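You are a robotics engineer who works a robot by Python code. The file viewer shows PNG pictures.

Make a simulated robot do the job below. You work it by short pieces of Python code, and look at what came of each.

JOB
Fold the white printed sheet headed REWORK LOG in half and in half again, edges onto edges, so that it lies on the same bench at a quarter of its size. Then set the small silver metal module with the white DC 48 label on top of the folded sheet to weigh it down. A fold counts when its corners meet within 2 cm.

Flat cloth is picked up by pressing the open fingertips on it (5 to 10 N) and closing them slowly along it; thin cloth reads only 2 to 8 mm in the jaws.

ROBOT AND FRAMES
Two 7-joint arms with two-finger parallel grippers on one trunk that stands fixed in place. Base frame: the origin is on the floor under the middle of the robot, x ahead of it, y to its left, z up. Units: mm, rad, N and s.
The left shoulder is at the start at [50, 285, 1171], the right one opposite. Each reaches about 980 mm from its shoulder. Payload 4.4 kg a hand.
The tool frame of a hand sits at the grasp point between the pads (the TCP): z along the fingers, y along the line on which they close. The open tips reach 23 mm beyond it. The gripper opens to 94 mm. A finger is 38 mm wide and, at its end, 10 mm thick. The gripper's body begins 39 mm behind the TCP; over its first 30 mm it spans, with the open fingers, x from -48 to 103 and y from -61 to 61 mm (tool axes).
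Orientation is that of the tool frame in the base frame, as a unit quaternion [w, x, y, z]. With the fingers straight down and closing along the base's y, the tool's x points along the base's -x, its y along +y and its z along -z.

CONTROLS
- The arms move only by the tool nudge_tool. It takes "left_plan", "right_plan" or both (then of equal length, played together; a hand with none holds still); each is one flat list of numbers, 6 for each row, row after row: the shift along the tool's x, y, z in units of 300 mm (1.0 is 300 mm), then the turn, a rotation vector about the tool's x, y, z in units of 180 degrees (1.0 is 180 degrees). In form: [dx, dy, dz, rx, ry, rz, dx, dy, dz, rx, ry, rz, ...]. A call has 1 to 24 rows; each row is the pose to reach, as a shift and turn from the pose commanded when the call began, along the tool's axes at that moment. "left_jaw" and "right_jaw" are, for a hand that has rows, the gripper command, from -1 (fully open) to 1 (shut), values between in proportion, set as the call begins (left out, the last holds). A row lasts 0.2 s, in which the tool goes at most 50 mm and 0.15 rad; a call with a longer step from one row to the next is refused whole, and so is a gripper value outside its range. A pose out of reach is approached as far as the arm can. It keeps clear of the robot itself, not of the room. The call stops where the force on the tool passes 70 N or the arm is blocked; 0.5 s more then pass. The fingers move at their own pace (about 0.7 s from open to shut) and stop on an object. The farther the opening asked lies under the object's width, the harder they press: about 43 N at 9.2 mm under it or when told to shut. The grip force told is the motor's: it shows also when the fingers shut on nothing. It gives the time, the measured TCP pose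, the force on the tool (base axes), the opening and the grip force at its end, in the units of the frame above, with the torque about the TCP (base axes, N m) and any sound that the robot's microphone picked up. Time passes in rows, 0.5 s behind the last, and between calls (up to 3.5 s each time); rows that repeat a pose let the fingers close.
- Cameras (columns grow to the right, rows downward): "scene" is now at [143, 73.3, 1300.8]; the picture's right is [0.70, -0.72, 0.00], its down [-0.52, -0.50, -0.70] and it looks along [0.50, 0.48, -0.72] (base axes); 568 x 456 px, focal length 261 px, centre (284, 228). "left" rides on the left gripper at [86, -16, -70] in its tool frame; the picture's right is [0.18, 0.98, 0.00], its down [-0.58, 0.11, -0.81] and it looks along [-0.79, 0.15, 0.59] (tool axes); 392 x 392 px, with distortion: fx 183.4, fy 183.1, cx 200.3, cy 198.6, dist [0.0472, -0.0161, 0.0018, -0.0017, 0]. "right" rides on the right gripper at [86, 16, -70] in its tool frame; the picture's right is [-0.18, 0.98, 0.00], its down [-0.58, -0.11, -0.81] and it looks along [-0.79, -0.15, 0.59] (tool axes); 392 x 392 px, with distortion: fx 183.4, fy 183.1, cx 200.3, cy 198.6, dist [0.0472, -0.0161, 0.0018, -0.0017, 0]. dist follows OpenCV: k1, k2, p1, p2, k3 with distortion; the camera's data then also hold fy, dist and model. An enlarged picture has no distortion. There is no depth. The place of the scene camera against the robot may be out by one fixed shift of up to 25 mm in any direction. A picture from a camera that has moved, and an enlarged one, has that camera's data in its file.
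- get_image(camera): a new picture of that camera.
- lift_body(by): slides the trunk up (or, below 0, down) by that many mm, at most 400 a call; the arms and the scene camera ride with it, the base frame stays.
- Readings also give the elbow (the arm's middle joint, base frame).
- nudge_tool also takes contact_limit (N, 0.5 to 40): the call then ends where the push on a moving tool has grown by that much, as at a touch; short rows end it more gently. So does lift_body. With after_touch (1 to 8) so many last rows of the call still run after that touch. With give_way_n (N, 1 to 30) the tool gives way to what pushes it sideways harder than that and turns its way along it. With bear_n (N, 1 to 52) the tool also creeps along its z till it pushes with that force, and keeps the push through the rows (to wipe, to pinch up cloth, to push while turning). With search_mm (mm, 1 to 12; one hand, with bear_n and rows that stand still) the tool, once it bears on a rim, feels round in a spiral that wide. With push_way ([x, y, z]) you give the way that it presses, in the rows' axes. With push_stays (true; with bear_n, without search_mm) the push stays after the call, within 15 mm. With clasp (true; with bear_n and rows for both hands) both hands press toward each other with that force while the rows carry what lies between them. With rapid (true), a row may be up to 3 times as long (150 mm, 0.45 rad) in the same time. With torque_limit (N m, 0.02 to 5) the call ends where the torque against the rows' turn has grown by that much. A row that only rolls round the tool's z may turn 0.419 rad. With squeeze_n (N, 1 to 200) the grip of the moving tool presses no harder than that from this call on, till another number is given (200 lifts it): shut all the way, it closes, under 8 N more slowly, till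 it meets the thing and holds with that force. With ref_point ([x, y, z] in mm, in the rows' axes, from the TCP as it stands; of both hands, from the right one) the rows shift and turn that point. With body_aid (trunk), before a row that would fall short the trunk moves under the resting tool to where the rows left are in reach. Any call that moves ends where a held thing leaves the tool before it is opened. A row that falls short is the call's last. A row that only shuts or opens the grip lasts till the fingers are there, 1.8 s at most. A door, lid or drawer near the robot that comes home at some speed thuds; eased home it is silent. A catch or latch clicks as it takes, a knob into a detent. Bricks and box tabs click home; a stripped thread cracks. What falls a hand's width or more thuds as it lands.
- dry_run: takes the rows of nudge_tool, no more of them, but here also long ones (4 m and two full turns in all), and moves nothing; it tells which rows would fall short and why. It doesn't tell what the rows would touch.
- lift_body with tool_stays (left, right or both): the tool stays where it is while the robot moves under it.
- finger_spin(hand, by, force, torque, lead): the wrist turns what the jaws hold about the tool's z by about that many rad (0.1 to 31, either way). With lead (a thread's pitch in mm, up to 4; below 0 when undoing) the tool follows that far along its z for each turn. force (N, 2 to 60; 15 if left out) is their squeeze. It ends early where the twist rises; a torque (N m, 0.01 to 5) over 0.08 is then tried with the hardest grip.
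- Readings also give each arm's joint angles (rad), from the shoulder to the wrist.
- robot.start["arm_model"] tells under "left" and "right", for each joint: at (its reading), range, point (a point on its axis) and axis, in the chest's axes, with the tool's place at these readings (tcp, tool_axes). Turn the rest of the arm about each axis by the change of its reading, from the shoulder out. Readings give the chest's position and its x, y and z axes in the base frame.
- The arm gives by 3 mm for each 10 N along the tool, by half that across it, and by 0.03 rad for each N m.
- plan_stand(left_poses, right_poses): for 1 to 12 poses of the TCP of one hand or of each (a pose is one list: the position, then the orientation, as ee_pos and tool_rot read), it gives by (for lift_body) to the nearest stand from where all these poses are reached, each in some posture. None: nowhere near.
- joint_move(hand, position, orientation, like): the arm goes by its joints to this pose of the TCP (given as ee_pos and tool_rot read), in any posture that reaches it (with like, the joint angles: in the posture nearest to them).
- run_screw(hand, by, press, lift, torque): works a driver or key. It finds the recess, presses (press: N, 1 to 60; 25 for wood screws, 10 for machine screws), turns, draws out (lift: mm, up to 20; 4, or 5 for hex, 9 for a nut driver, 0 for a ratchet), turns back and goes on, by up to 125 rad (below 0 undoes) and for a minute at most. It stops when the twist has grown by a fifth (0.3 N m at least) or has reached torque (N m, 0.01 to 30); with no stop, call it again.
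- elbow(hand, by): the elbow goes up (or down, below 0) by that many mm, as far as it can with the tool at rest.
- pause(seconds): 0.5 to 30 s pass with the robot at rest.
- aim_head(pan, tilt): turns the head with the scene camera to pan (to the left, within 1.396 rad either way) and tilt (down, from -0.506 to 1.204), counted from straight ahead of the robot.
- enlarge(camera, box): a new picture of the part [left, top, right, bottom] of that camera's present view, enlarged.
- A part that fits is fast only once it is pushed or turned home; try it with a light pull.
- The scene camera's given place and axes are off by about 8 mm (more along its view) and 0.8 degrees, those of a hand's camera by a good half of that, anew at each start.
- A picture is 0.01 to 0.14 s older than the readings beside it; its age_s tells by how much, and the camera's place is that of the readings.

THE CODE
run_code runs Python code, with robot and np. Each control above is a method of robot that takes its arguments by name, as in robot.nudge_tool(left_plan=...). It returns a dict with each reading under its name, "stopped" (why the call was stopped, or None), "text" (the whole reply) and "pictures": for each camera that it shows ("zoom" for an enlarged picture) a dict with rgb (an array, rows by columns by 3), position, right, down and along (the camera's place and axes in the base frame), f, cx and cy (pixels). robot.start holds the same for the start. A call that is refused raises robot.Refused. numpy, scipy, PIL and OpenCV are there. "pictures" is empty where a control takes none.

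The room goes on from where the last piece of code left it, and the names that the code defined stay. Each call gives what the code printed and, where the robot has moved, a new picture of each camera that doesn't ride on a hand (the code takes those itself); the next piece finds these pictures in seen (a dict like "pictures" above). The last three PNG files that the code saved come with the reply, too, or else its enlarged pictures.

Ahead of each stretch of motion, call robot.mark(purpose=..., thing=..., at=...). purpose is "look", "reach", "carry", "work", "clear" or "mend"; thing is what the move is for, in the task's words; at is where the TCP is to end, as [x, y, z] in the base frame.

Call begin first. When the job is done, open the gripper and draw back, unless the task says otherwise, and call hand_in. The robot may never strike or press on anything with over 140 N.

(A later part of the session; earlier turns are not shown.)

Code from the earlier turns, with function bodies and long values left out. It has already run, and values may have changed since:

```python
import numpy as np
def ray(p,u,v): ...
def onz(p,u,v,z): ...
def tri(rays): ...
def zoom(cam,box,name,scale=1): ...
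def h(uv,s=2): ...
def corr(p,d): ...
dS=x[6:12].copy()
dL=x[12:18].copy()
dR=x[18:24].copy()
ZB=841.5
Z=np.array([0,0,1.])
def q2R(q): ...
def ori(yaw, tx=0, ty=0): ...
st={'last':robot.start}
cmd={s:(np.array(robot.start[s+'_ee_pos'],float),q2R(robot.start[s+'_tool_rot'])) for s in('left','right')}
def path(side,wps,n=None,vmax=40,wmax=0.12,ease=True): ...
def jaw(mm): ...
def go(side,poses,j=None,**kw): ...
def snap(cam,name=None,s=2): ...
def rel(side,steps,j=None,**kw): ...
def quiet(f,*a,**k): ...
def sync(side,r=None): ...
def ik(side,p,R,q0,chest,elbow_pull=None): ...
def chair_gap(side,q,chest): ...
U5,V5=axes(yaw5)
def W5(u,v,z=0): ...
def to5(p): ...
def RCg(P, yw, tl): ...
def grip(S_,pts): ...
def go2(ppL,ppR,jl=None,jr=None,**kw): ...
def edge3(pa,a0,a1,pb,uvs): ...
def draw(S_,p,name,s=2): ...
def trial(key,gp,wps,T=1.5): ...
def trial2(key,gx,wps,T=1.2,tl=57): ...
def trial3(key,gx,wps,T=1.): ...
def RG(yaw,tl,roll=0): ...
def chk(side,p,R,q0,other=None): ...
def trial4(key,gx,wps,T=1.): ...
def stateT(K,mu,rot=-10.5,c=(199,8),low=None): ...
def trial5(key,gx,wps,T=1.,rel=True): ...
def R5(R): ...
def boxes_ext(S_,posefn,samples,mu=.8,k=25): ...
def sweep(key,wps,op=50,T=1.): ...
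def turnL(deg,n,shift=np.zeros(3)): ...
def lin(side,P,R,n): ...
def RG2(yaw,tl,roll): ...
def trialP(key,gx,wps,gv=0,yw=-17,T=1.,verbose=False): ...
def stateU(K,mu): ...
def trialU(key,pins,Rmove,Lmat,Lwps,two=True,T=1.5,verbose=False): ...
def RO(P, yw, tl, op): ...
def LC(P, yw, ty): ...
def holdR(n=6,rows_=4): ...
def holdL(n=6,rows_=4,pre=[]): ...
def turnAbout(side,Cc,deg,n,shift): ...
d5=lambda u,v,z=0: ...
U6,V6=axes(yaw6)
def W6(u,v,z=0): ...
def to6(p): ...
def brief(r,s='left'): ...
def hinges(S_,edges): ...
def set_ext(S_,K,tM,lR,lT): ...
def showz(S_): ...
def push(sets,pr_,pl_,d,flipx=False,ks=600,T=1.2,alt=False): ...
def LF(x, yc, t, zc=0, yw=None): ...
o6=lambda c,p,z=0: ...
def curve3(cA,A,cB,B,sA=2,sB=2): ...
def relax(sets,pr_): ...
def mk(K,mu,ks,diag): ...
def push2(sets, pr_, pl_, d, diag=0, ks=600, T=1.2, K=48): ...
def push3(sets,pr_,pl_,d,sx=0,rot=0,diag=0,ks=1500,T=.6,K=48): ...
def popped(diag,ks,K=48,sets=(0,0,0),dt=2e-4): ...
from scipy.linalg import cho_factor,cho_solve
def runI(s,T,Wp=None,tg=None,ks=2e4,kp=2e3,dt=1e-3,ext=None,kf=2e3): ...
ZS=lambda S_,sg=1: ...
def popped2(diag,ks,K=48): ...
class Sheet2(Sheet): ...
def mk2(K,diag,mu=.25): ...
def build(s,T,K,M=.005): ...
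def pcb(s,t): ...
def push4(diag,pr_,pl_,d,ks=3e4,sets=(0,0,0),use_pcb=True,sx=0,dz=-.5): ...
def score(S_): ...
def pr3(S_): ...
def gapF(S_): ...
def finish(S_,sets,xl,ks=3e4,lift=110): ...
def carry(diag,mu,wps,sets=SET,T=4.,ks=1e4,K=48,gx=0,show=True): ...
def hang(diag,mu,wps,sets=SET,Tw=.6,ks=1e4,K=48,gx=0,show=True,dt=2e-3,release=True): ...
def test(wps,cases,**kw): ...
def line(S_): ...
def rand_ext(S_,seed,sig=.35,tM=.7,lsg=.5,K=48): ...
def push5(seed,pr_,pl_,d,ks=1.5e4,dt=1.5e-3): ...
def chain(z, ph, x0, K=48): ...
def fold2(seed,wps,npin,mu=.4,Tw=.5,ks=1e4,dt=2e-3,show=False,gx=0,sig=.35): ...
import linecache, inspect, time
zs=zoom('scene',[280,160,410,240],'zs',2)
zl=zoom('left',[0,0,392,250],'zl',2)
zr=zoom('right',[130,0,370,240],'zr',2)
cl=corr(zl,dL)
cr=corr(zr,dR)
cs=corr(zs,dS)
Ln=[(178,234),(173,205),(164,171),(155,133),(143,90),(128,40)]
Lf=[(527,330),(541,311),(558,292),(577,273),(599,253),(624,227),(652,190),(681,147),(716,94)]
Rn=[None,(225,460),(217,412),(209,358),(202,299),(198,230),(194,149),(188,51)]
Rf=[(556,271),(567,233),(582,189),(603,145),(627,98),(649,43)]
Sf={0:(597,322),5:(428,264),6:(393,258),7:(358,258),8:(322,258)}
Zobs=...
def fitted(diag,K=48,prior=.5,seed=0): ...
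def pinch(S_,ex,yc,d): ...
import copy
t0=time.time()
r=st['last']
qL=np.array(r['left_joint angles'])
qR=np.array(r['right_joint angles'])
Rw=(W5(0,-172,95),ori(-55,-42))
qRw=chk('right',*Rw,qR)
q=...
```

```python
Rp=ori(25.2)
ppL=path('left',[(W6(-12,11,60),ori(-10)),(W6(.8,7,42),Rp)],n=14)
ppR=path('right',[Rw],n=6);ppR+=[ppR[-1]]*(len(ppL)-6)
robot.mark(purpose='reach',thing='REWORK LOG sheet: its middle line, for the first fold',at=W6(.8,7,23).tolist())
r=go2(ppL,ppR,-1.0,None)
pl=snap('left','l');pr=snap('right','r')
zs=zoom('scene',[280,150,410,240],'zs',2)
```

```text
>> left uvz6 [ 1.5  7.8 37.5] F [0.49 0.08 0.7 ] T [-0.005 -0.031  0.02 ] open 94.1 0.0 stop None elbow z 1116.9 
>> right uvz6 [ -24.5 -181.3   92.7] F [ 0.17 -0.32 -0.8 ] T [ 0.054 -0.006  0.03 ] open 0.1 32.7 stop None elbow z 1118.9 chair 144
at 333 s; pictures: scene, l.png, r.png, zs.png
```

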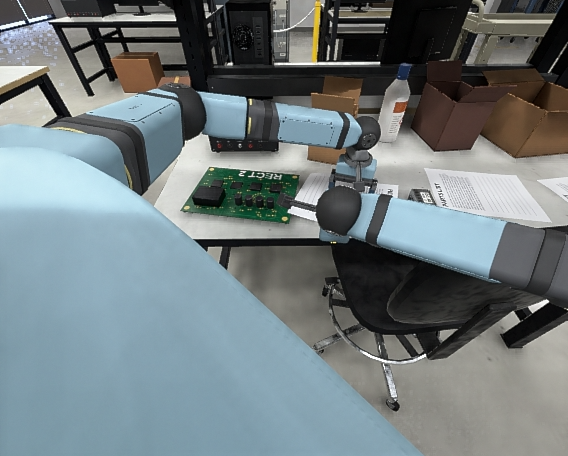

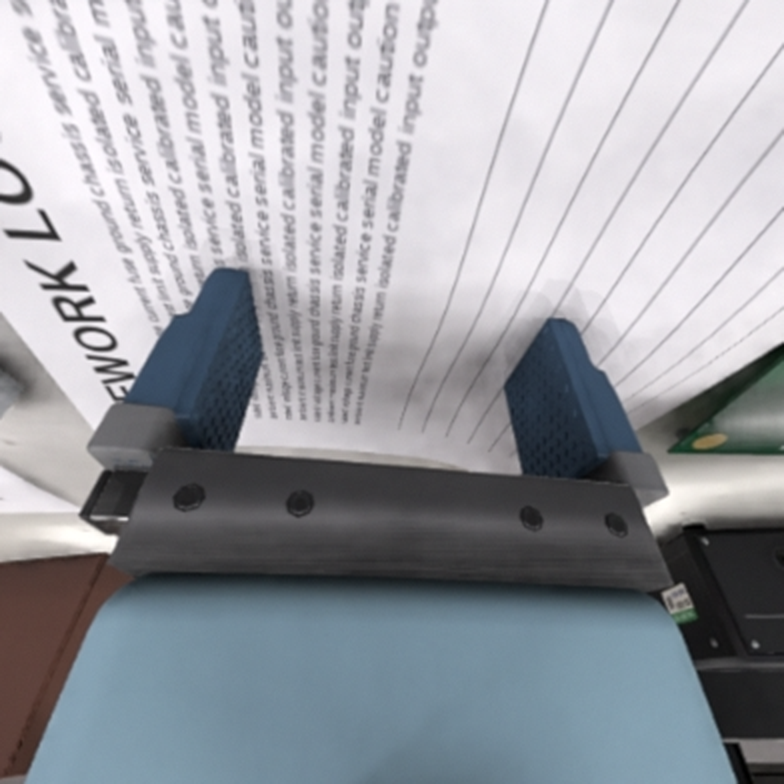

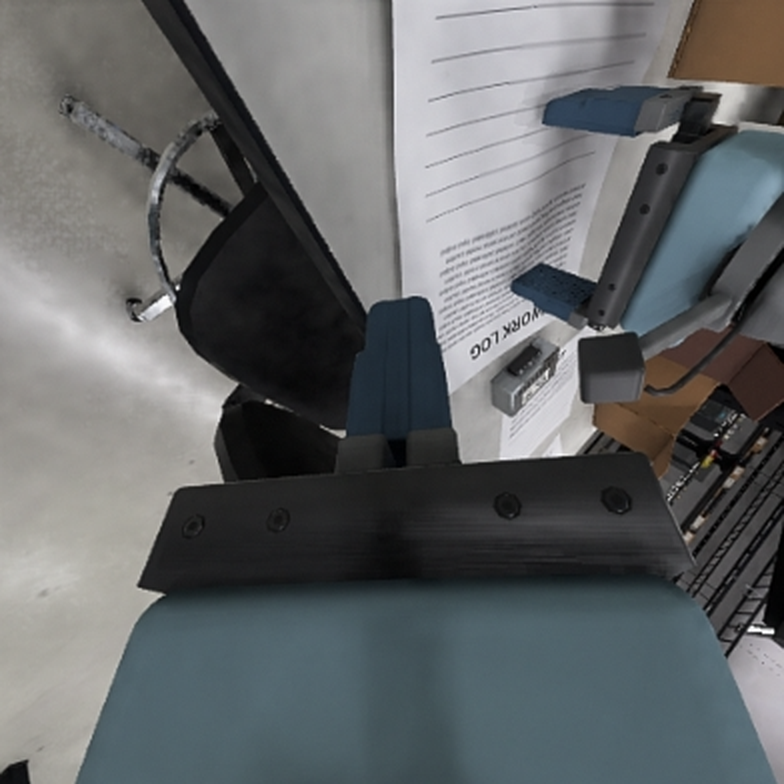

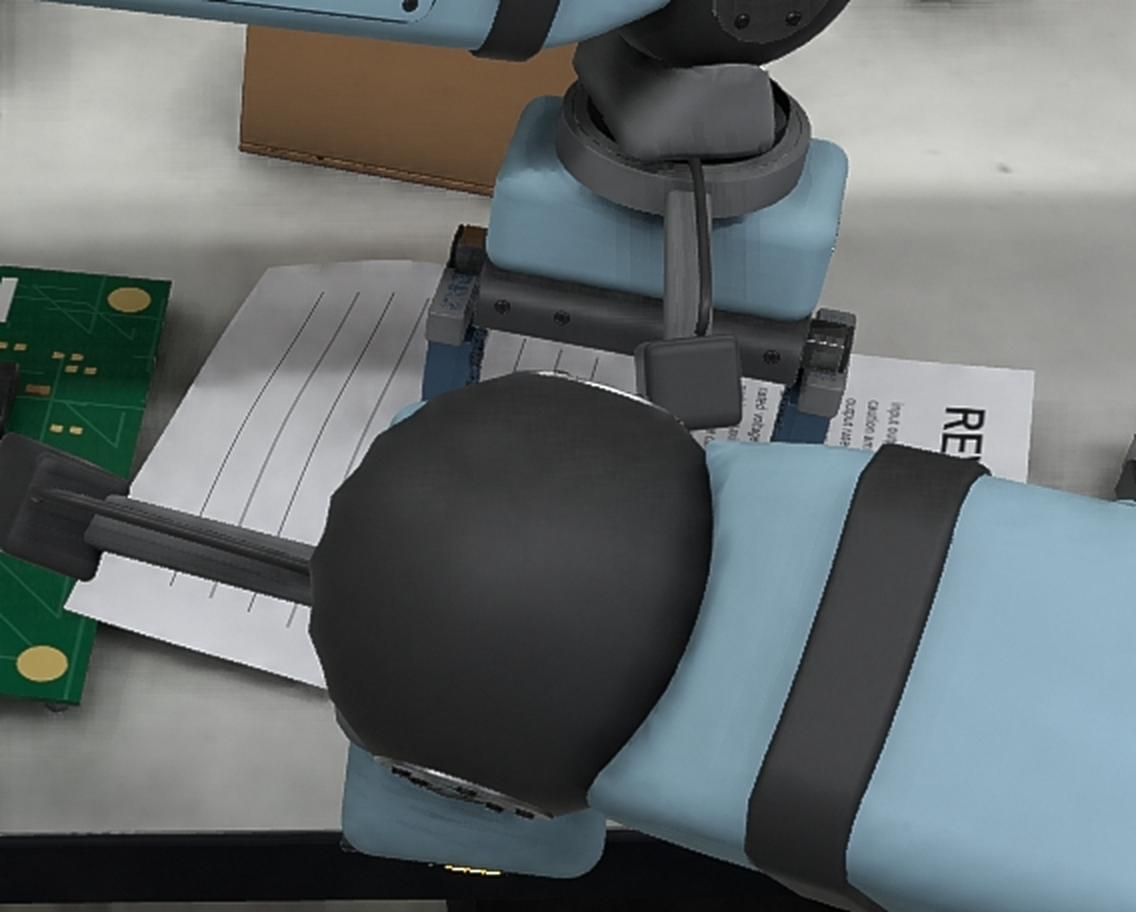

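```python
sync('left');sync('right')
cl=corr(pl,dL)
for n,uv,z in[('l1 a',(547,0),0),('l1 b',(480,205),0),('l1 end',(399,429),7),('l2 a',(614,0),0),('text a',(432,10),0)]: print(n,o6(cl,uv,z),to6(onz(cl,*h(uv),ZB+z)).round(1))
robot.mark(purpose='work',thing='REWORK LOG sheet: pinch up the first fold',at=W6(.8,7,22).tolist())
r=quiet(go,'left',[(W6(.8,7,z),Rp) for z in (31,26,23.5)]+[(W6(.8,7,23.5),Rp)]*3,bear_n=12)
print(np.degrees((q2R(r['left_tool_rot'])*Rp.inv()).as_rotvec())@np.array([U6,V6,Z]).T)
pl=snap('left','l');zr=zoom('right',[170,0,340,200],'zr',2)
zs=zoom('scene',[280,150,410,240],'zs',2)
```

```text
l1 a [-18.0, -67.0, 0.0] [-18.1 -66.8   0. ]
l1 b [-17.0, -26.0, 0.0] [-17.  -26.5   0. ]
l1 end [-8.0, 87.0, 7.0] [-8.1 86.9  7. ]
l2 a [-31.0, -69.0, 0.0] [-31.4 -68.6   0. ]
text a [4.0, -62.0, 0.0] [  4.5 -62.4   0. ]
>> left uvz6 [ 0.9  7.7 22.4] F [-0.85  1.26 14.66] T [-0.072 -0.029  0.   ] open 94.0 0.2 stop None elbow z 1110.1 
[ 0.22068109 -0.06161527  0.09370687]
at 334 s; pictures: scene, l.png, zr.png, zs.png
```

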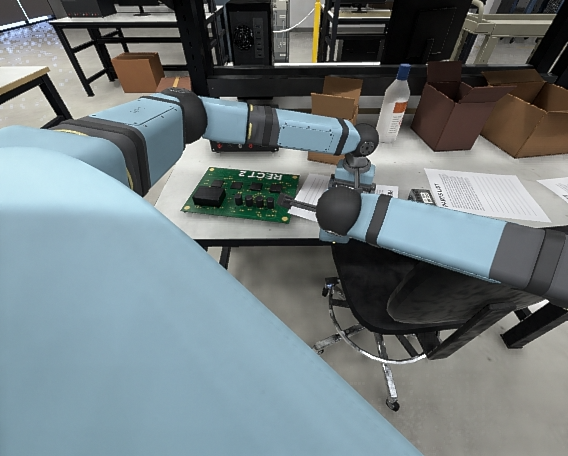

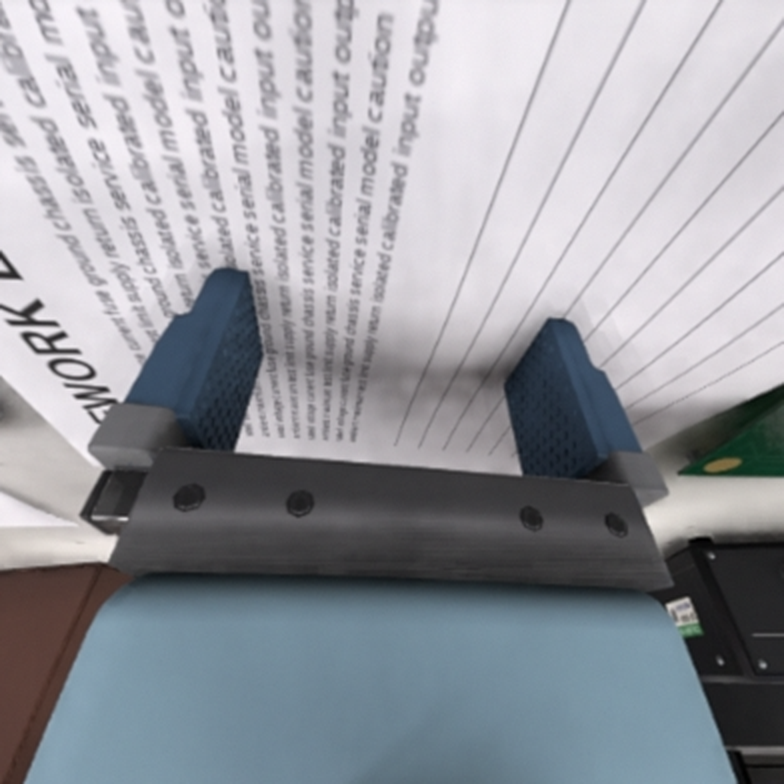

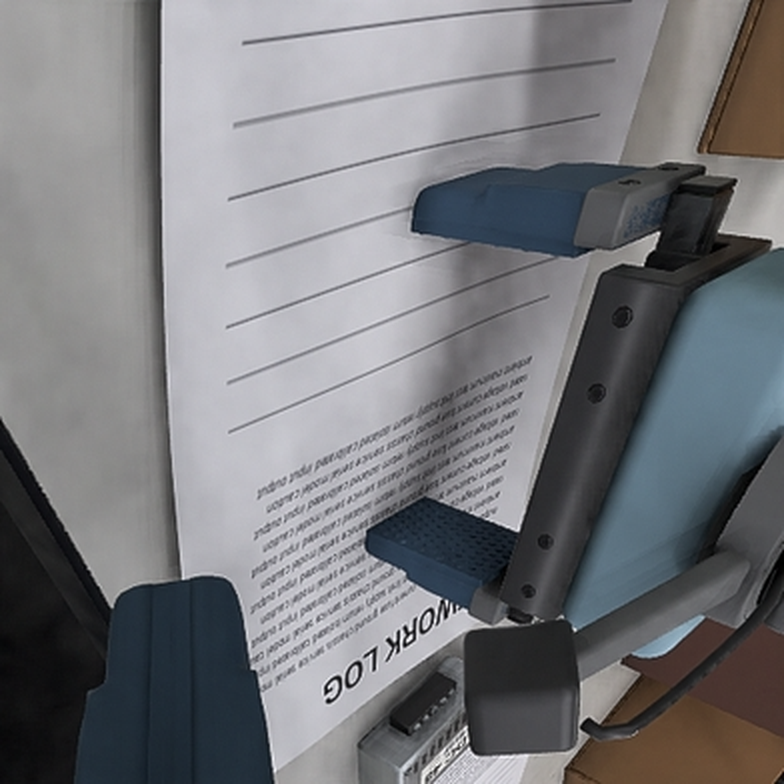

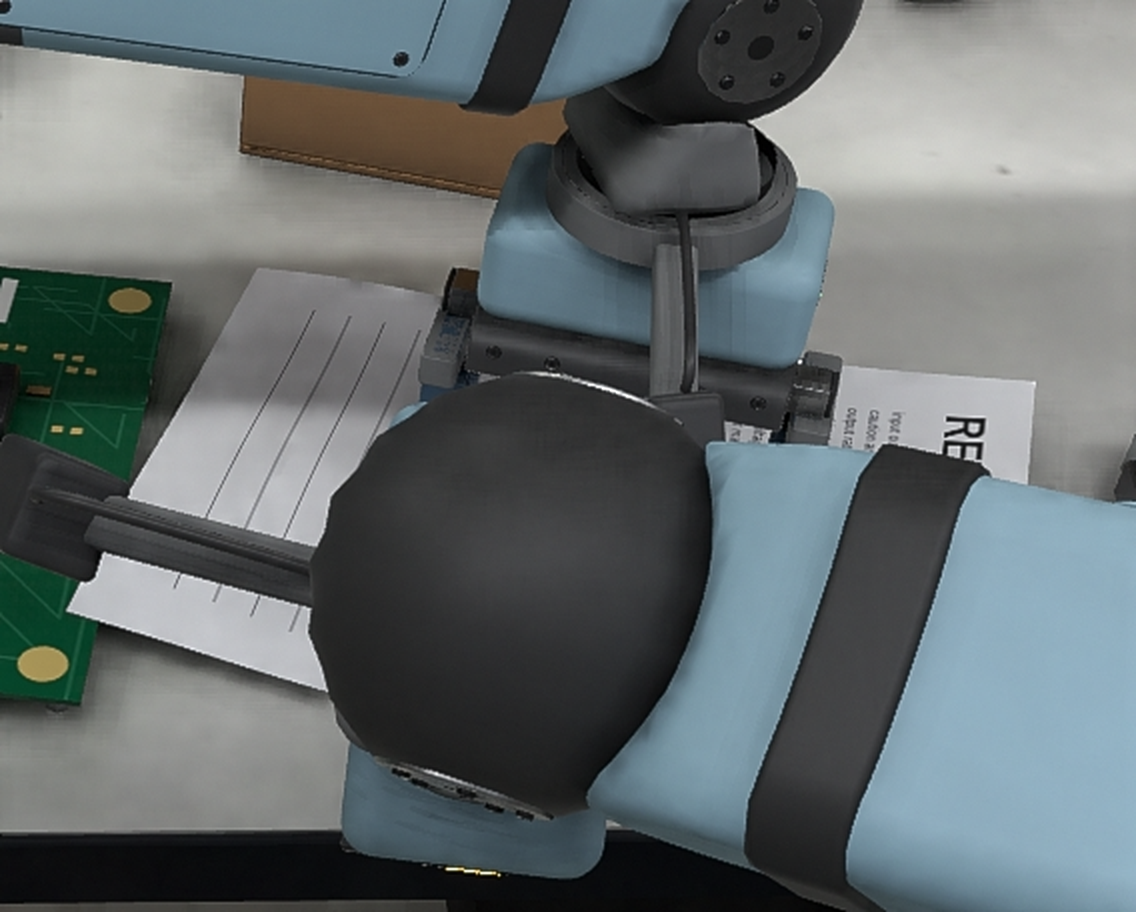

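```python
r=quiet(rel,'left',[(Z*0,Z*0)]*3,jaw(83),bear_n=12)
pl=snap('left','l');zr=zoom('right',[170,0,340,200],'zr',2)
zs=zoom('scene',[280,150,410,240],'zs',2)
```

```text
>> left uvz6 [ 1.2  8.8 22.1] F [ 0.13  0.93 12.52] T [-0.123  0.089 -0.02 ] open 82.9 1.8 stop None elbow z 1110.1
at 336 s; pictures: scene, l.png, zr.png, zs.png
```

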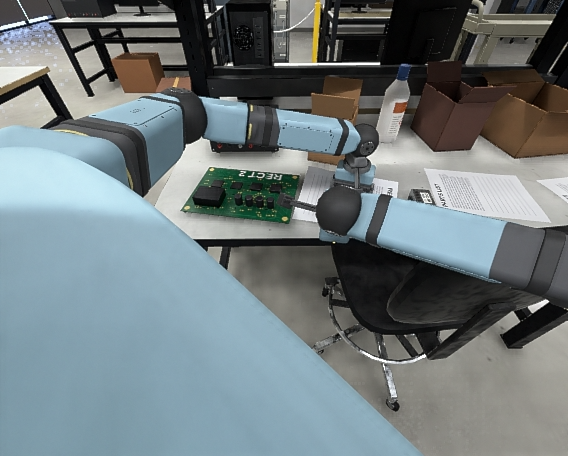

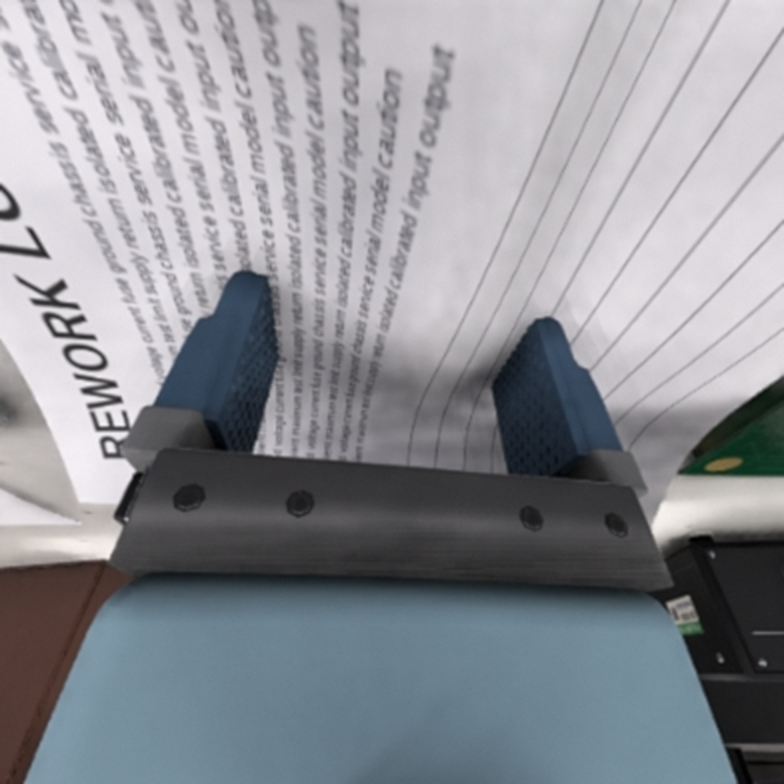

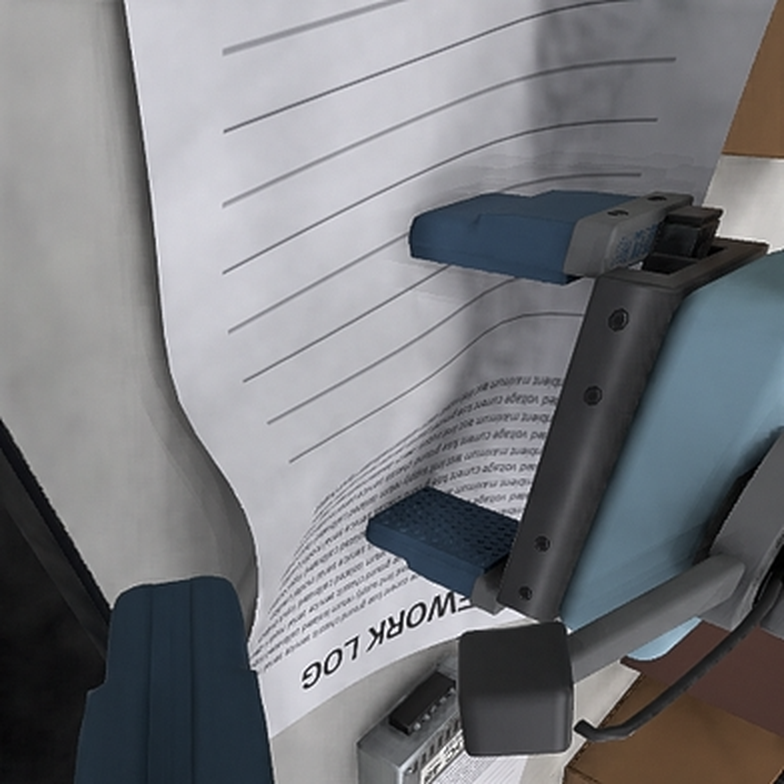

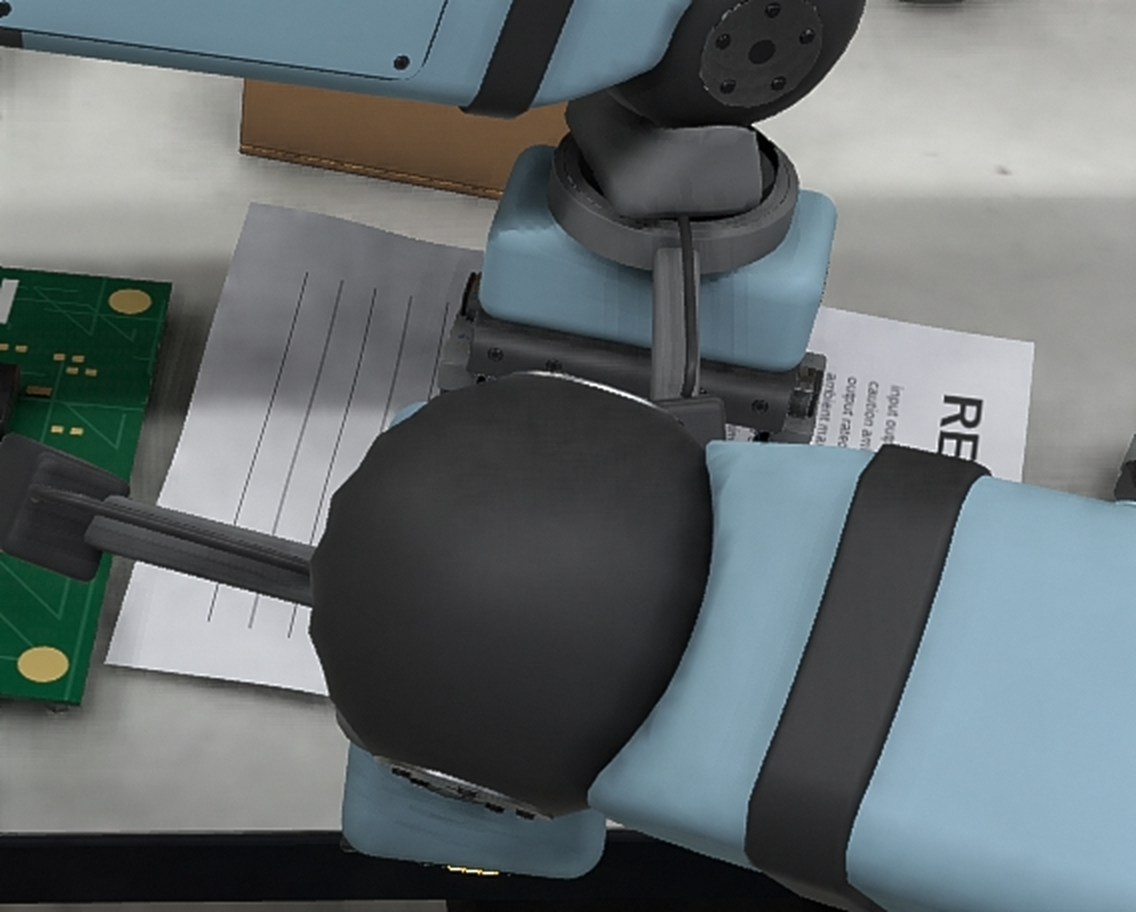

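```python
def runJ(s,T,C=None,kc=None,tg=None,ks=2e4,dt=2e-3,ext=None,uni=None,kz=600.):
    # C: rows over 3n coords, kc stiffness, tg(t) targets in mm, uni: rows that only push down
    n=len(s.x);m=s.m;Q3=np.kron(s.Q,np.eye(3));A0=np.eye(3*n)*m*(1+s.damp*dt)+Q3*(dt*dt+.003*dt);ix=np.arange(n)*3;N_=int(T/dt)
    for k in range(N_):
        d=s.D@s.x;l=np.sqrt((d*d).sum(1));d/=l[:,None];J=(s.D[:,:,None]*d[:,None,:]).reshape(len(l),-1)
        F=-(J.T@(ks*(l-s.L))).reshape(n,3)-s.Q@s.x;F[:,2]-=m*9.81
        if ext is not None: F+=ext(s,k/N_)
        A=A0+(J.T@J)*(ks*(dt*dt+.004*dt))
        if C is not None:
            e=tg((k+1)/N_)/1e3-C@s.x.ravel();kk=np.where(uni&(e>0),0,kc);F+=(C.T@(kk*e)).reshape(n,3);A=A+(C.T*kk)@C*(dt*dt+.002*dt)
        act=s.x[:,2]<1e-5;N=np.where(s.x[:,2]<0,-s.x[:,2]*kz,0);F[:,2]+=N;A[ix+2,ix+2]+=(s.x[:,2]<0)*kz*(dt*dt+.002*dt)
        cf=s.mu*np.minimum(N,.004)/(np.hypot(s.v[:,0],s.v[:,1])+1e-3)*dt;A[ix,ix]+=cf;A[ix+1,ix+1]+=cf
        s.v=cho_solve(cho_factor(A,check_finite=False),(m*s.v+dt*F).ravel(),check_finite=False).reshape(n,3);s.x=s.x+s.v*dt
def wtri(S_,a,b):
    P=np.array([a,b])/1e3
    for t in S_.T:
        X=S_.X0[t,:2];w=np.linalg.solve(np.vstack([X.T,np.ones(3)]),np.r_[P,1])
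        if w.min()>-1e-9: o=np.zeros(len(S_.x));o[t]=w;return o
def fingers(S_,fs,kt=3.):
    # fs: (x,y,hx,hy,move): centre, half sizes, share of the closing
    C=[];kc=[];uni=[];mv=[];E=np.eye(3)
    for x,y,hx,hy,m_ in fs:
        for a in(0,1): C.append(np.kron(wtri(S_,x,y),E[a]));kc.append(1e3);uni.append(False);mv.append(m_*(a==0))
        for sx in(-1,1):
            for sy in(-1,0,1):
                w=wtri(S_,x+sx*hx,y+sy*hy);C.append(np.kron(w,E[2]));kc.append(600);uni.append(True);mv.append(0)
        for sy in(-1,1):
            if hy>hx: C.append(np.kron(wtri(S_,x,y+sy*hy),E[0]));kc.append(kt);uni.append(False);mv.append(m_)
            else: C.append(np.kron(wtri(S_,x+sy*hx,y),E[1]));kc.append(kt);uni.append(False);mv.append(0)
    return np.array(C),np.array(kc),np.array(uni),np.array(mv,float)
def pinch2(S_,ex,fs,dl=(11,)):
    C,kc,uni,mv=fingers(S_,fs);g=C@S_.x.ravel()*1e3;g0=np.where(uni,-.6,g);kf=np.where(uni,kc,0)
    runJ(S_,.3,C,kf,lambda t:g+(g0-g)*min(1,1.5*t),ext=ex,uni=uni);Z0=ZS(S_);g0=np.where(uni,-.6,C@S_.x.ravel()*1e3);prev=0;out=[Z0]
    for d in dl:
        runJ(S_,.5,C,kc,lambda t:g0+mv*(prev+(d-prev)*min(1,1.4*t)**2),ext=ex,uni=uni);prev=d;out.append(ZS(S_))
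    return out
def good(Zz): return Zz[:,4].min()>13 and np.delete(Zz,4,1)[:,2:6].max()<9
t0=time.time();cases=[]
for seed in range(1,37):
    diag=seed%3;S_=mk2(48,diag);ex=rand_ext(S_,seed,sig=.22,tM=.35,lsg=.3);runJ(S_,.5,ext=ex);Zr=ZS(S_);S1=copy.deepcopy(S_)
    o=pinch2(S1,ex,[(-47,7,4,18,.5),(57,7,4,18,-.5)])
    cases.append((seed,S_,ex,Zr,o));print(seed,diag,'rest',Zr.max(),'good',good(o[1]),'col',o[1][:,4],'far',o[1][0,[0,2,6,8]],'front',o[1][4,[0,2,6,8]])
print(time.time()-t0)
```

```text
1 1 rest 6 good True col [16 17 18 19 21] far [1 0 0 0] front [0 1 0 7]
2 2 rest 7 good False col [24 21 18 14 11] far [3 1 0 6] front [1 1 0 9]
3 0 rest 5 good False col [26 24 16  0 39] far [ 5  0 15  3] front [38 38 31 38]
4 1 rest 5 good False col [24 21 18 14  9] far [1 0 1 0] front [0 1 0 0]
5 2 rest 6 good True col [22 20 18 16 15] far [5 0 0 1] front [0 0 0 0]
6 0 rest 7 good False col [23 21 18 15 11] far [0 1 0 3] front [1 0 2 7]
7 1 rest 7 good False col [24 21 18 14 10] far [0 0 1 4] front [7 5 0 4]
8 2 rest 7 good False col [13 16 19 21 24] far [3 0 0 1] front [3 0 0 2]
9 0 rest 9 good False col [24 21 18 15 11] far [0 2 1 1] front [0 0 2 0]
10 1 rest 4 good False col [24 21 18 14  9] far [0 1 0 1] front [0 0 0 0]
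11 2 rest 6 good False col [24 21 18 14 10] far [0 0 0 1] front [4 0 0 1]
12 0 rest 8 good False col [30 25 16  0 33] far [ 2  1 15  2] front [38 36 31 39]
13 1 rest 5 good False col [15 22 17 12  4] far [6 0 6 4] front [0 4 2 2]
14 2 rest 6 good False col [24 21 18 14 10] far [4 0 0 0] front [3 0 0 1]
15 0 rest 7 good False col [24 21 18 15 10] far [3 1 0 2] front [2 0 3 0]
16 1 rest 5 good False col [34 25 15  1 37] far [4 4 2 2] front [35 32 39 40]
17 2 rest 7 good False col [23 21 18 15 12] far [0 0 0 0] front [0 0 0 3]
18 0 rest 7 good False col [24 21 18 14  9] far [0 2 0 3] front [3 0 2 8]
19 1 rest 6 good False col [23 20 18 15 12] far [0 0 1 2] front [7 2 0 0]
20 2 rest 6 good False col [23 20 18 15 12] far [8 0 0 1] front [3 0 0 0]
21 0 rest 5 good False col [24 21 18 14  9] far [3 0 0 1] front [1 0 2 0]
22 1 rest 8 good False col [ 6 14 19 11 24] far [0 1 1 0] front [ 2  5 13  4]
23 2 rest 4 good False col [23 20 18 15 12] far [4 0 0 3] front [0 0 0 0]
24 0 rest 3 good False col [19 23 18 13  5] far [0 0 0 0] front [0 0 2 1]
25 1 rest 7 good False col [ 4 13 20 22 20] far [4 0 1 0] front [6 1 9 4]
26 2 rest 3 good False col [13 16 19 21 24] far [2 0 0 1] front [0 0 0 2]
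27 0 rest 5 good False col [23 20 18 15 13] far [0 0 0 1] front [0 0 3 0]
28 1 rest 9 good False col [24 21 18 14 10] far [4 0 0 3] front [0 0 0 1]
29 2 rest 12 good True col [23 21 19 16 14] far [0 0 0 2] front [6 0 0 5]
30 0 rest 9 good False col [23 21 18 15 12] far [0 0 0 1] front [ 8  2  1 10]
31 1 rest 5 good False col [28 23 18  2  7] far [2 4 2 6] front [0 3 4 6]
32 2 rest 7 good False col [20 19 18 18 17] far [0 0 0 0] front [2 0 0 0]
33 0 rest 5 good True col [22 20 18 16 14] far [0 0 0 1] front [0 0 3 0]
34 1 rest 6 good False col [28 23 18  2  8] far [1 5 0 0] front [0 4 4 0]
35 2 rest 8 good False col [22 20 18 17 15] far [2 0 1 4] front [7 0 0 0]
36 0 rest 5 good False col [18 23 18 13  6] far [1 0 0 0] front [3 1 3 5]
32.40366792678833
at 336 s; pictures: none, as the robot has not moved
```

```python
def rand_ext2(S_,seed,sig=.25,tM=.35,lsg=.3,v3=-.1,K=48):
    rs=np.random.RandomState(seed);cnt={}
    for t in S_.T:
        for k in range(3): e=tuple(sorted((t[k],t[(k+1)%3])));cnt[e]=cnt.get(e,0)+1
    Es=[e for e,c in cnt.items() if c==2];H=hinges(S_,Es);kt=K*1e-3*.005*9.81/4;kl=kt*(34.6/52.75)**2
    M=[]
    for a,b in Es:
        k_={1:kt,5:kl}.get(b-a,kt+kl);m=k_*rs.randn()*sig*(1 if b-a in(1,5) else .5)
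        if b-a==1 and a//5==4: m+=kt*tM
        if b-a==5 and a%5==2: m+=kl*lsg*(.3 if a//5<4 else -2)
        if b-a==5 and a%5==3: m+=kl*v3
        M.append(m)
    M=np.array(M);n=len(S_.x);Sm=[np.eye(n)[H[:,k]].T for k in range(4)]
    def cr(a,b): return np.c_[a[:,1]*b[:,2]-a[:,2]*b[:,1],a[:,2]*b[:,0]-a[:,0]*b[:,2],a[:,0]*b[:,1]-a[:,1]*b[:,0]]
    def ext(s,t):
        x0,x1,x2,x3=[s.x[H[:,k]] for k in range(4)];e=x1-x0;L2=(e*e).sum(1)[:,None];L=np.sqrt(L2)
        n1=cr(e,x2-x0);n2=cr(x3-x0,e);q1=(n1*n1).sum(1)[:,None];q2=(n2*n2).sum(1)[:,None];m=M[:,None]*(n1*n2).sum(1)[:,None]/np.sqrt(q1*q2)
        g2=-n1*L/q1*m;g3=-n2*L/q2*m;a2=((x2-x0)*e).sum(1)[:,None]/L2;a3=((x3-x0)*e).sum(1)[:,None]/L2
        return Sm[2]@g2+Sm[3]@g3-Sm[0]@((1-a2)*g2+(1-a3)*g3)-Sm[1]@(a2*g2+a3*g3)
    return ext
t0=time.time();cases=[]
for seed in range(1,61):
    diag=seed%3;S_=mk2(48,diag);ex=rand_ext2(S_,seed,sig=.3,v3=-.3);runJ(S_,.5,ext=ex);Zr=ZS(S_);S1=copy.deepcopy(S_)
    o=pinch2(S1,ex,[(-47,7,4,18,.5),(57,7,4,18,-.5)])
    if o[1][1,4]<6 and o[1][0].min()>12:
        cases.append((seed,S_,ex,Zr,o));print(seed,diag,'rest',Zr.max(),'col',o[1][:,4],'far',o[1][0,[0,2,6,8]],'front',o[1][4,[0,2,6,8]])
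print(time.time()-t0,len(cases))
```

```text
1 1 rest 9 col [47 -1 18 31 41] far [51 49 29 30] front [ 0  1 16 13]
6 0 rest 10 col [47 -1 18 31 41] far [36 42 44 40] front [ 3 13 14 31]
24 0 rest 13 col [50  0 18 27 28] far [36 34 50 49] front [ 2 22  5  2]
28 1 rest 8 col [42 -1 18 29 36] far [39 41 28 39] front [17  4 16  3]
38 2 rest 12 col [24  0 19 26 33] far [46 28 25 23] front [8 0 0 6]
40 1 rest 8 col [43 -1 17 30 39] far [31 42 29 39] front [ 0  1 15  9]
43 1 rest 11 col [52  0 18 31 42] far [51 52 51 53] front [ 0  2 11  4]
44 2 rest 10 col [26  0 19 26 33] far [51 38 26 22] front [12  0  0 12]
45 0 rest 21 col [46 -1 18 30 39] far [52 45 44 37] front [ 1 19 10 10]
54.64014434814453 9
at 336 s; pictures: none, as the robot has not moved
```

```python
def ok2(Zz): return Zz[:,4].min()>20 and Zz[:,[2,3,5,6]].max()<14
cfg={'52':lambda y=52:[(-47,y,4,18,.5),(57,y,4,18,-.5)],
     '36':lambda y=36:[(-47,y,4,18,.5),(57,y,4,18,-.5)],
     '52pin':lambda y=52:[(-47,y,4,18,0),(57,y,4,18,-1),(-59,-70,18,1,0)],
     '36pin':lambda y=36:[(-47,y,4,18,0),(57,y,4,18,-1),(-59,-70,18,1,0)],
     '7pin':lambda y=7:[(-47,y,4,18,0),(57,y,4,18,-1),(-59,-70,18,1,0)]}
t0=time.time()
for seed,S_,ex,Zr,o in cases:
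    line=[]
    for k,f in cfg.items():
        o=pinch2(copy.deepcopy(S_),ex,f(),(11,34));line.append('%s:%s %s'%(k,'OK ' if ok2(o[2]) else 'bad',o[1][:,4]))
    print(seed,' | '.join(line))
print(time.time()-t0)
```

```text
1 52:bad [21 18 16 13  8] | 36:bad [22 19 16 13  9] | 52pin:OK  [19 18 18 18 18] | 36pin:OK  [18 18 18 18 18] | 7pin:bad [37  0 13 22 25]
6 52:bad [21 18 15 12  7] | 36:bad [22 19 16 12  7] | 52pin:OK  [19 19 18 18 18] | 36pin:OK  [19 18 18 18 18] | 7pin:bad [42  0 13 21 27]
24 52:bad [13 19 13  5 26] | 36:bad [13 20 15  6 30] | 52pin:bad [14 19 18 17 16] | 36pin:bad [11 19 19 18 18] | 7pin:bad [47  0 13 21 27]
28 52:bad [21 18 16 13  8] | 36:bad [22 19 16 13  8] | 52pin:OK  [19 19 18 18 18] | 36pin:OK  [19 18 18 18 18] | 7pin:bad [32 -1 13 19 20]
38 52:bad [30 15  0 24 61] | 36:bad [33 16  0 29 51] | 52pin:bad [16 18 19 19 19] | 36pin:bad [28 12 -4 16 30] | 7pin:bad [20  0 15 21 27]
40 52:bad [23 18  0  3  4] | 36:bad [22 19 16 13  9] | 52pin:bad [22 18  0  2  2] | 36pin:OK  [19 18 18 18 18] | 7pin:bad [31 -1 13 21 25]
43 52:bad [21 18 16 13 10] | 36:bad [21 19 17 14 11] | 52pin:OK  [18 18 18 18 18] | 36pin:OK  [18 18 18 18 19] | 7pin:bad [45  0 13 21 28]
44 52:bad [31 15  0 29 43] | 36:bad [33 17  0 30 49] | 52pin:bad [19 19 19 18 16] | 36pin:bad [18 18 18 18 18] | 7pin:bad [22  0 15 21 26]
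45 52:bad [ 3 17 27 33 37] | 36:bad [21 19 17 14 10] | 52pin:OK  [18 18 18 18 18] | 36pin:OK  [18 18 18 18 19] | 7pin:bad [42  0 13 21 28]
33.16576337814331
at 336 s; pictures: none, as the robot has not moved
```

```python
for seed,S_,ex,Zr,o in cases:
    if seed in(1,24,38,44):
        a=pinch2(copy.deepcopy(S_),ex,cfg['52pin'](46),(11,34));b=pinch2(copy.deepcopy(S_),ex,cfg['52'](46),(11,34))
        print(seed);print(np.c_[a[1],-np.ones((5,1),int),a[2],-np.ones((5,1),int),b[2]])
r=st['last'];ch=np.array(r['chest position']);qL=np.array(r['left_joint angles']);qR=np.array(r['right_joint angles'])
qL2=chk('left',W6(0,46,23),Rp,qL)
for yw,tl in[(-55,46),(-64,46),(-64,54),(-55,54)]:
    chk('right',*RCg(W6(-66,-68,0),yw,tl),qR,qL2)
```

```text
1
[[ 2  3  0  0 19  0  0  3  0 -1  2  3  0  0 30  0  0  3  0 -1  4  4  0  0 32  0  0  2  0]
 [ 3  0  0  0 18  0 -1  3  1 -1  3  0  0  0 30  0 -1  3  1 -1  5  1  0  0 30  0 -1  3  1]
 [ 0  2  1  0 18  0  0  0  4 -1  0  2  0  0 30  0  0  0  4 -1  2  5  0  0 26  1  0  0  4]
 [ 2  0 -1  0 18  1  1  0  7 -1  2  0 -1  0 30  1  0  0  7 -1  7  7  2  1 22  2  0  0  7]
 [ 0  0  0  0 18  1  0  0 10 -1  0  0  0  0 30  1  0  0 10 -1  0  4  4  6 15  6  2  0 10]]
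24
[[ 0  2  1  1 13 20 -1  7  6 -1  0  5  4  5 23 29 -1  6  7 -1  0  3  0  0 21 24  0  1  2]
 [ 1  2  0 -1 19  3 -2  0  2 -1  2  4 -1 -2 31  4 -2  0  2 -1  0  2  0 -1 30  0 -1  3  8]
 [ 2  0  0  0 18  1  0  2  3 -1  3  0  0 -1 30  2  0  0  2 -1  0  0  0  3 24 -1  4 11 18]
 [ 2  0  0  0 18  0  0  0  1 -1  2  0  0  0 30  1  0  0  2 -1 22 23 15 12 15 32 31 34 40]
 [ 0  0  0  0 17  0  2  0  0 -1  0  0  0  0 30  0  1  0  1 -1 39 43 44 49 53 57 60 59 65]]
38
[[12  6  1 10 18 12  5  3  0 -1 13  7  2 24 46 31 16  8  0 -1 12  5  0 23 50 26  3  3  0]
 [ 4  0  0 -1  9 -1 -1  3  1 -1  3  0  0  0 22 -7  2 15  0 -1  9  0  0 -1 24 -3  1 18 11]
 [ 1  1  0  2 -2  9  0  1  0 -1  0  1  0  0 -3 24  4 15  1 -1 26 21  2  1 -1 21  2 26 21]
 [ 3  0  0 -1  9 16  9  0  0 -1  0  0  0 -3 26 55 35 15  3 -1 41 43 51 47 46 44 49 34 25]
 [ 5  4  0  5 13 21 18 15  3 -1  0  1 -1 24 53 81 72 55 36 -1 88 93 99 99 98 97 96 82 67]]
44
[[ 1  0  1  9 18 12  5  1  0 -1  0  0  2 23 45 31 17  9  0 -1  0  1  0 23 50 28  7  3  0]
 [ 0  1  0 -1  9 -1 -1  3  2 -1  0  2  0  0 22 -7  1 12  0 -1  5 14  0 -1 25 -3 -1  4  0]
 [ 1  1  0  2 -2  9  0  0  0 -1  1  1  0  0 -2 25  6  3  0 -1 11 21  0  0 -1 23  2  1  0]
 [ 5  0  0 -1  9 16  9  0  0 -1  2  0  0 -3 26 55 41 24 15 -1 12 27 17 36 43 49 28  8  5]
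 [ 9  3  0  5 13 21 16  8  1 -1  4  0 -1 24 53 82 77 60 44 -1  9 22 34 52 64 62 45 29 18]]
[68. 48. 23.] err 0.0 chair 321.0 arms 217.0 q [ 1.31  0.77 -1.55  1.33  1.43 -1.37  1.01] wrist [ 68.  48. 185.]
[-19. -62.  22.] err 6.1 chair 97.0 arms 188.0 q [ 1.08 -0.4  -1.57  1.01 -2.73  0.98 -0.52] wrist [ -21. -185.  134.]
[-21. -62.  22.] err 16.1 chair 102.0 arms 193.0 q [ 1.07 -0.4  -1.57  1.03 -2.8   1.06 -0.37] wrist [ -29. -192.  133.]
[-22. -65.  20.] err 12.4 chair 104.0 arms 199.0 q [ 1.13 -0.4  -1.7   1.05 -2.86  1.02 -0.19] wrist [ -35. -202.  118.]
[-20. -65.  20.] err 0.0 chair 99.0 arms 196.0 q [ 1.13 -0.4  -1.69  1.02 -2.84  0.92 -0.32] wrist [ -29. -196.  115.]
at 336 s; pictures: none, as the robot has not moved
```

```python
robot.mark(purpose='mend',thing='REWORK LOG sheet: undo the crooked pinch',at=W6(1,8,22).tolist())
r=quiet(rel,'left',[(Z*0,Z*0)]*3,-1.0,bear_n=11)
pl=snap('left','l');zr=zoom('right',[170,0,340,200],'zr',2)
zs=zoom('scene',[280,150,410,240],'zs',2)
cl=corr(pl,dL)
```

```text
>> left uvz6 [ 1.3  8.6 22. ] F [ 1.04  0.8  10.87] T [-0.158  0.107 -0.01 ] open 93.6 0.1 stop None elbow z 1110.1
at 337 s; pictures: scene, l.png, zr.png, zs.png
```

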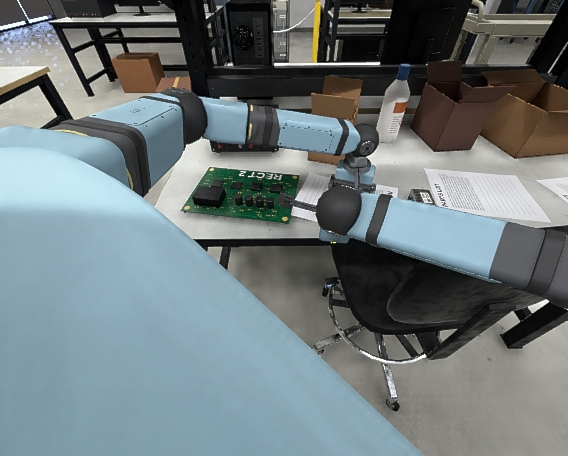

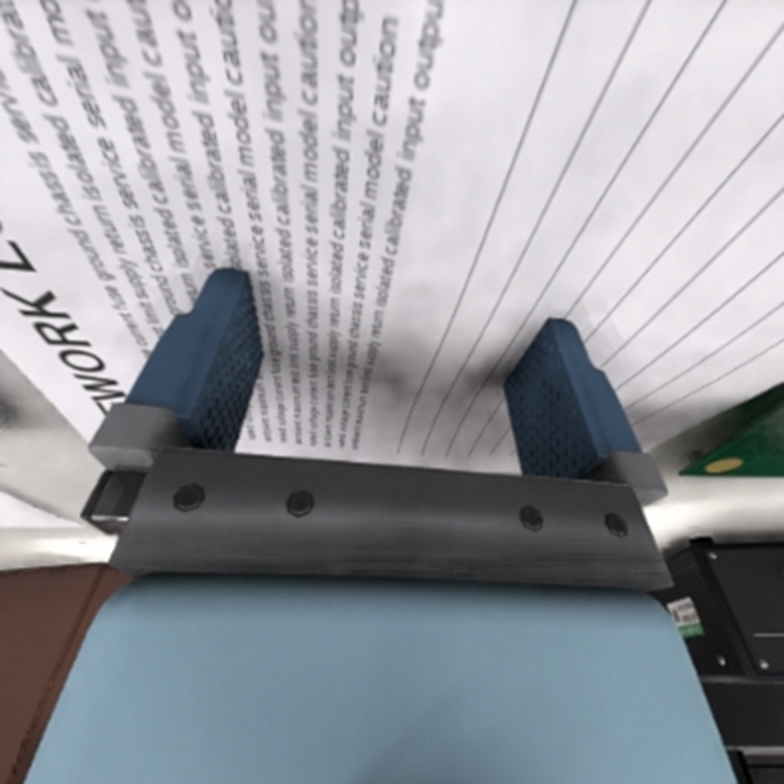

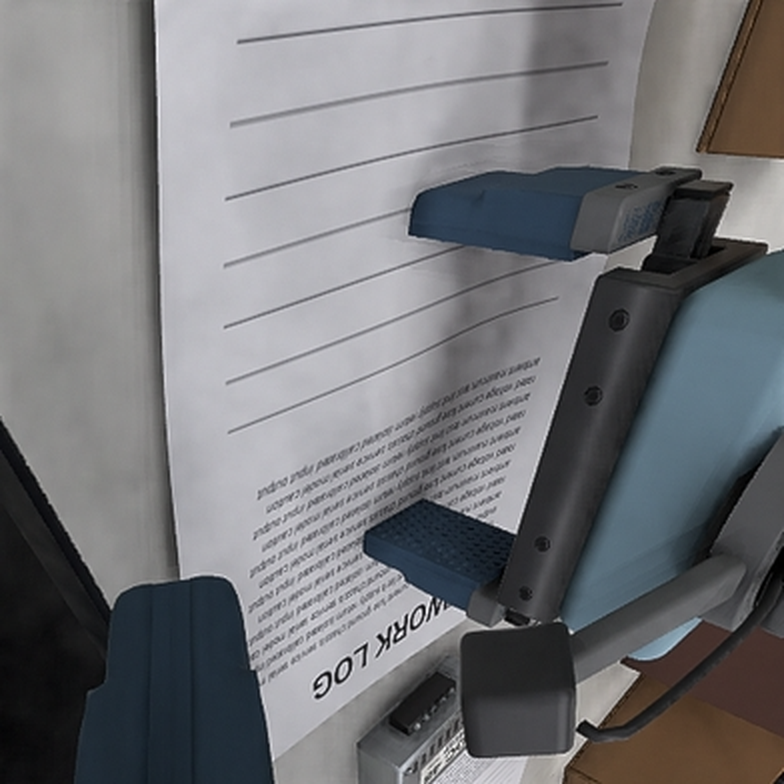

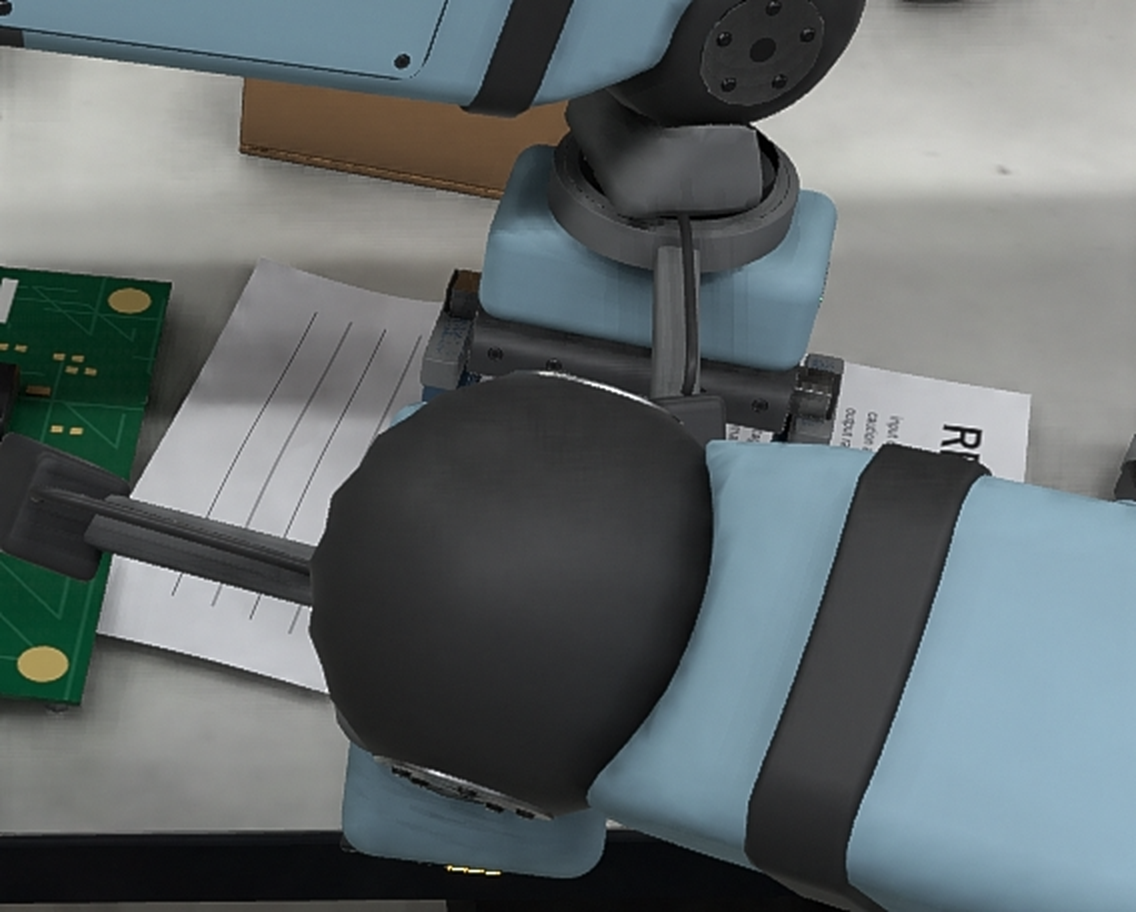

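```python
sync('left');p0,Ra=cmd['left']
pp=turnAbout('left',W6(-4,0,0),11,7,d5(12,0))
robot.mark(purpose='mend',thing='REWORK LOG sheet: slide it clear of the circuit board',at=pp[-1][0].tolist())
r=quiet(go,'left',pp,bear_n=11)
pl=snap('left','l');zr=zoom('right',[170,0,340,200],'zr',2)
zs=zoom('scene',[280,150,410,240],'zs',2)
```

```text
>> left uvz6 [ 9.4 10.6 23.7] F [-1.62 -0.49 11.5 ] T [-0.098  0.03  -0.08 ] open 93.6 0.1 stop None elbow z 1108.8
at 339 s; pictures: scene, l.png, zr.png, zs.png
```

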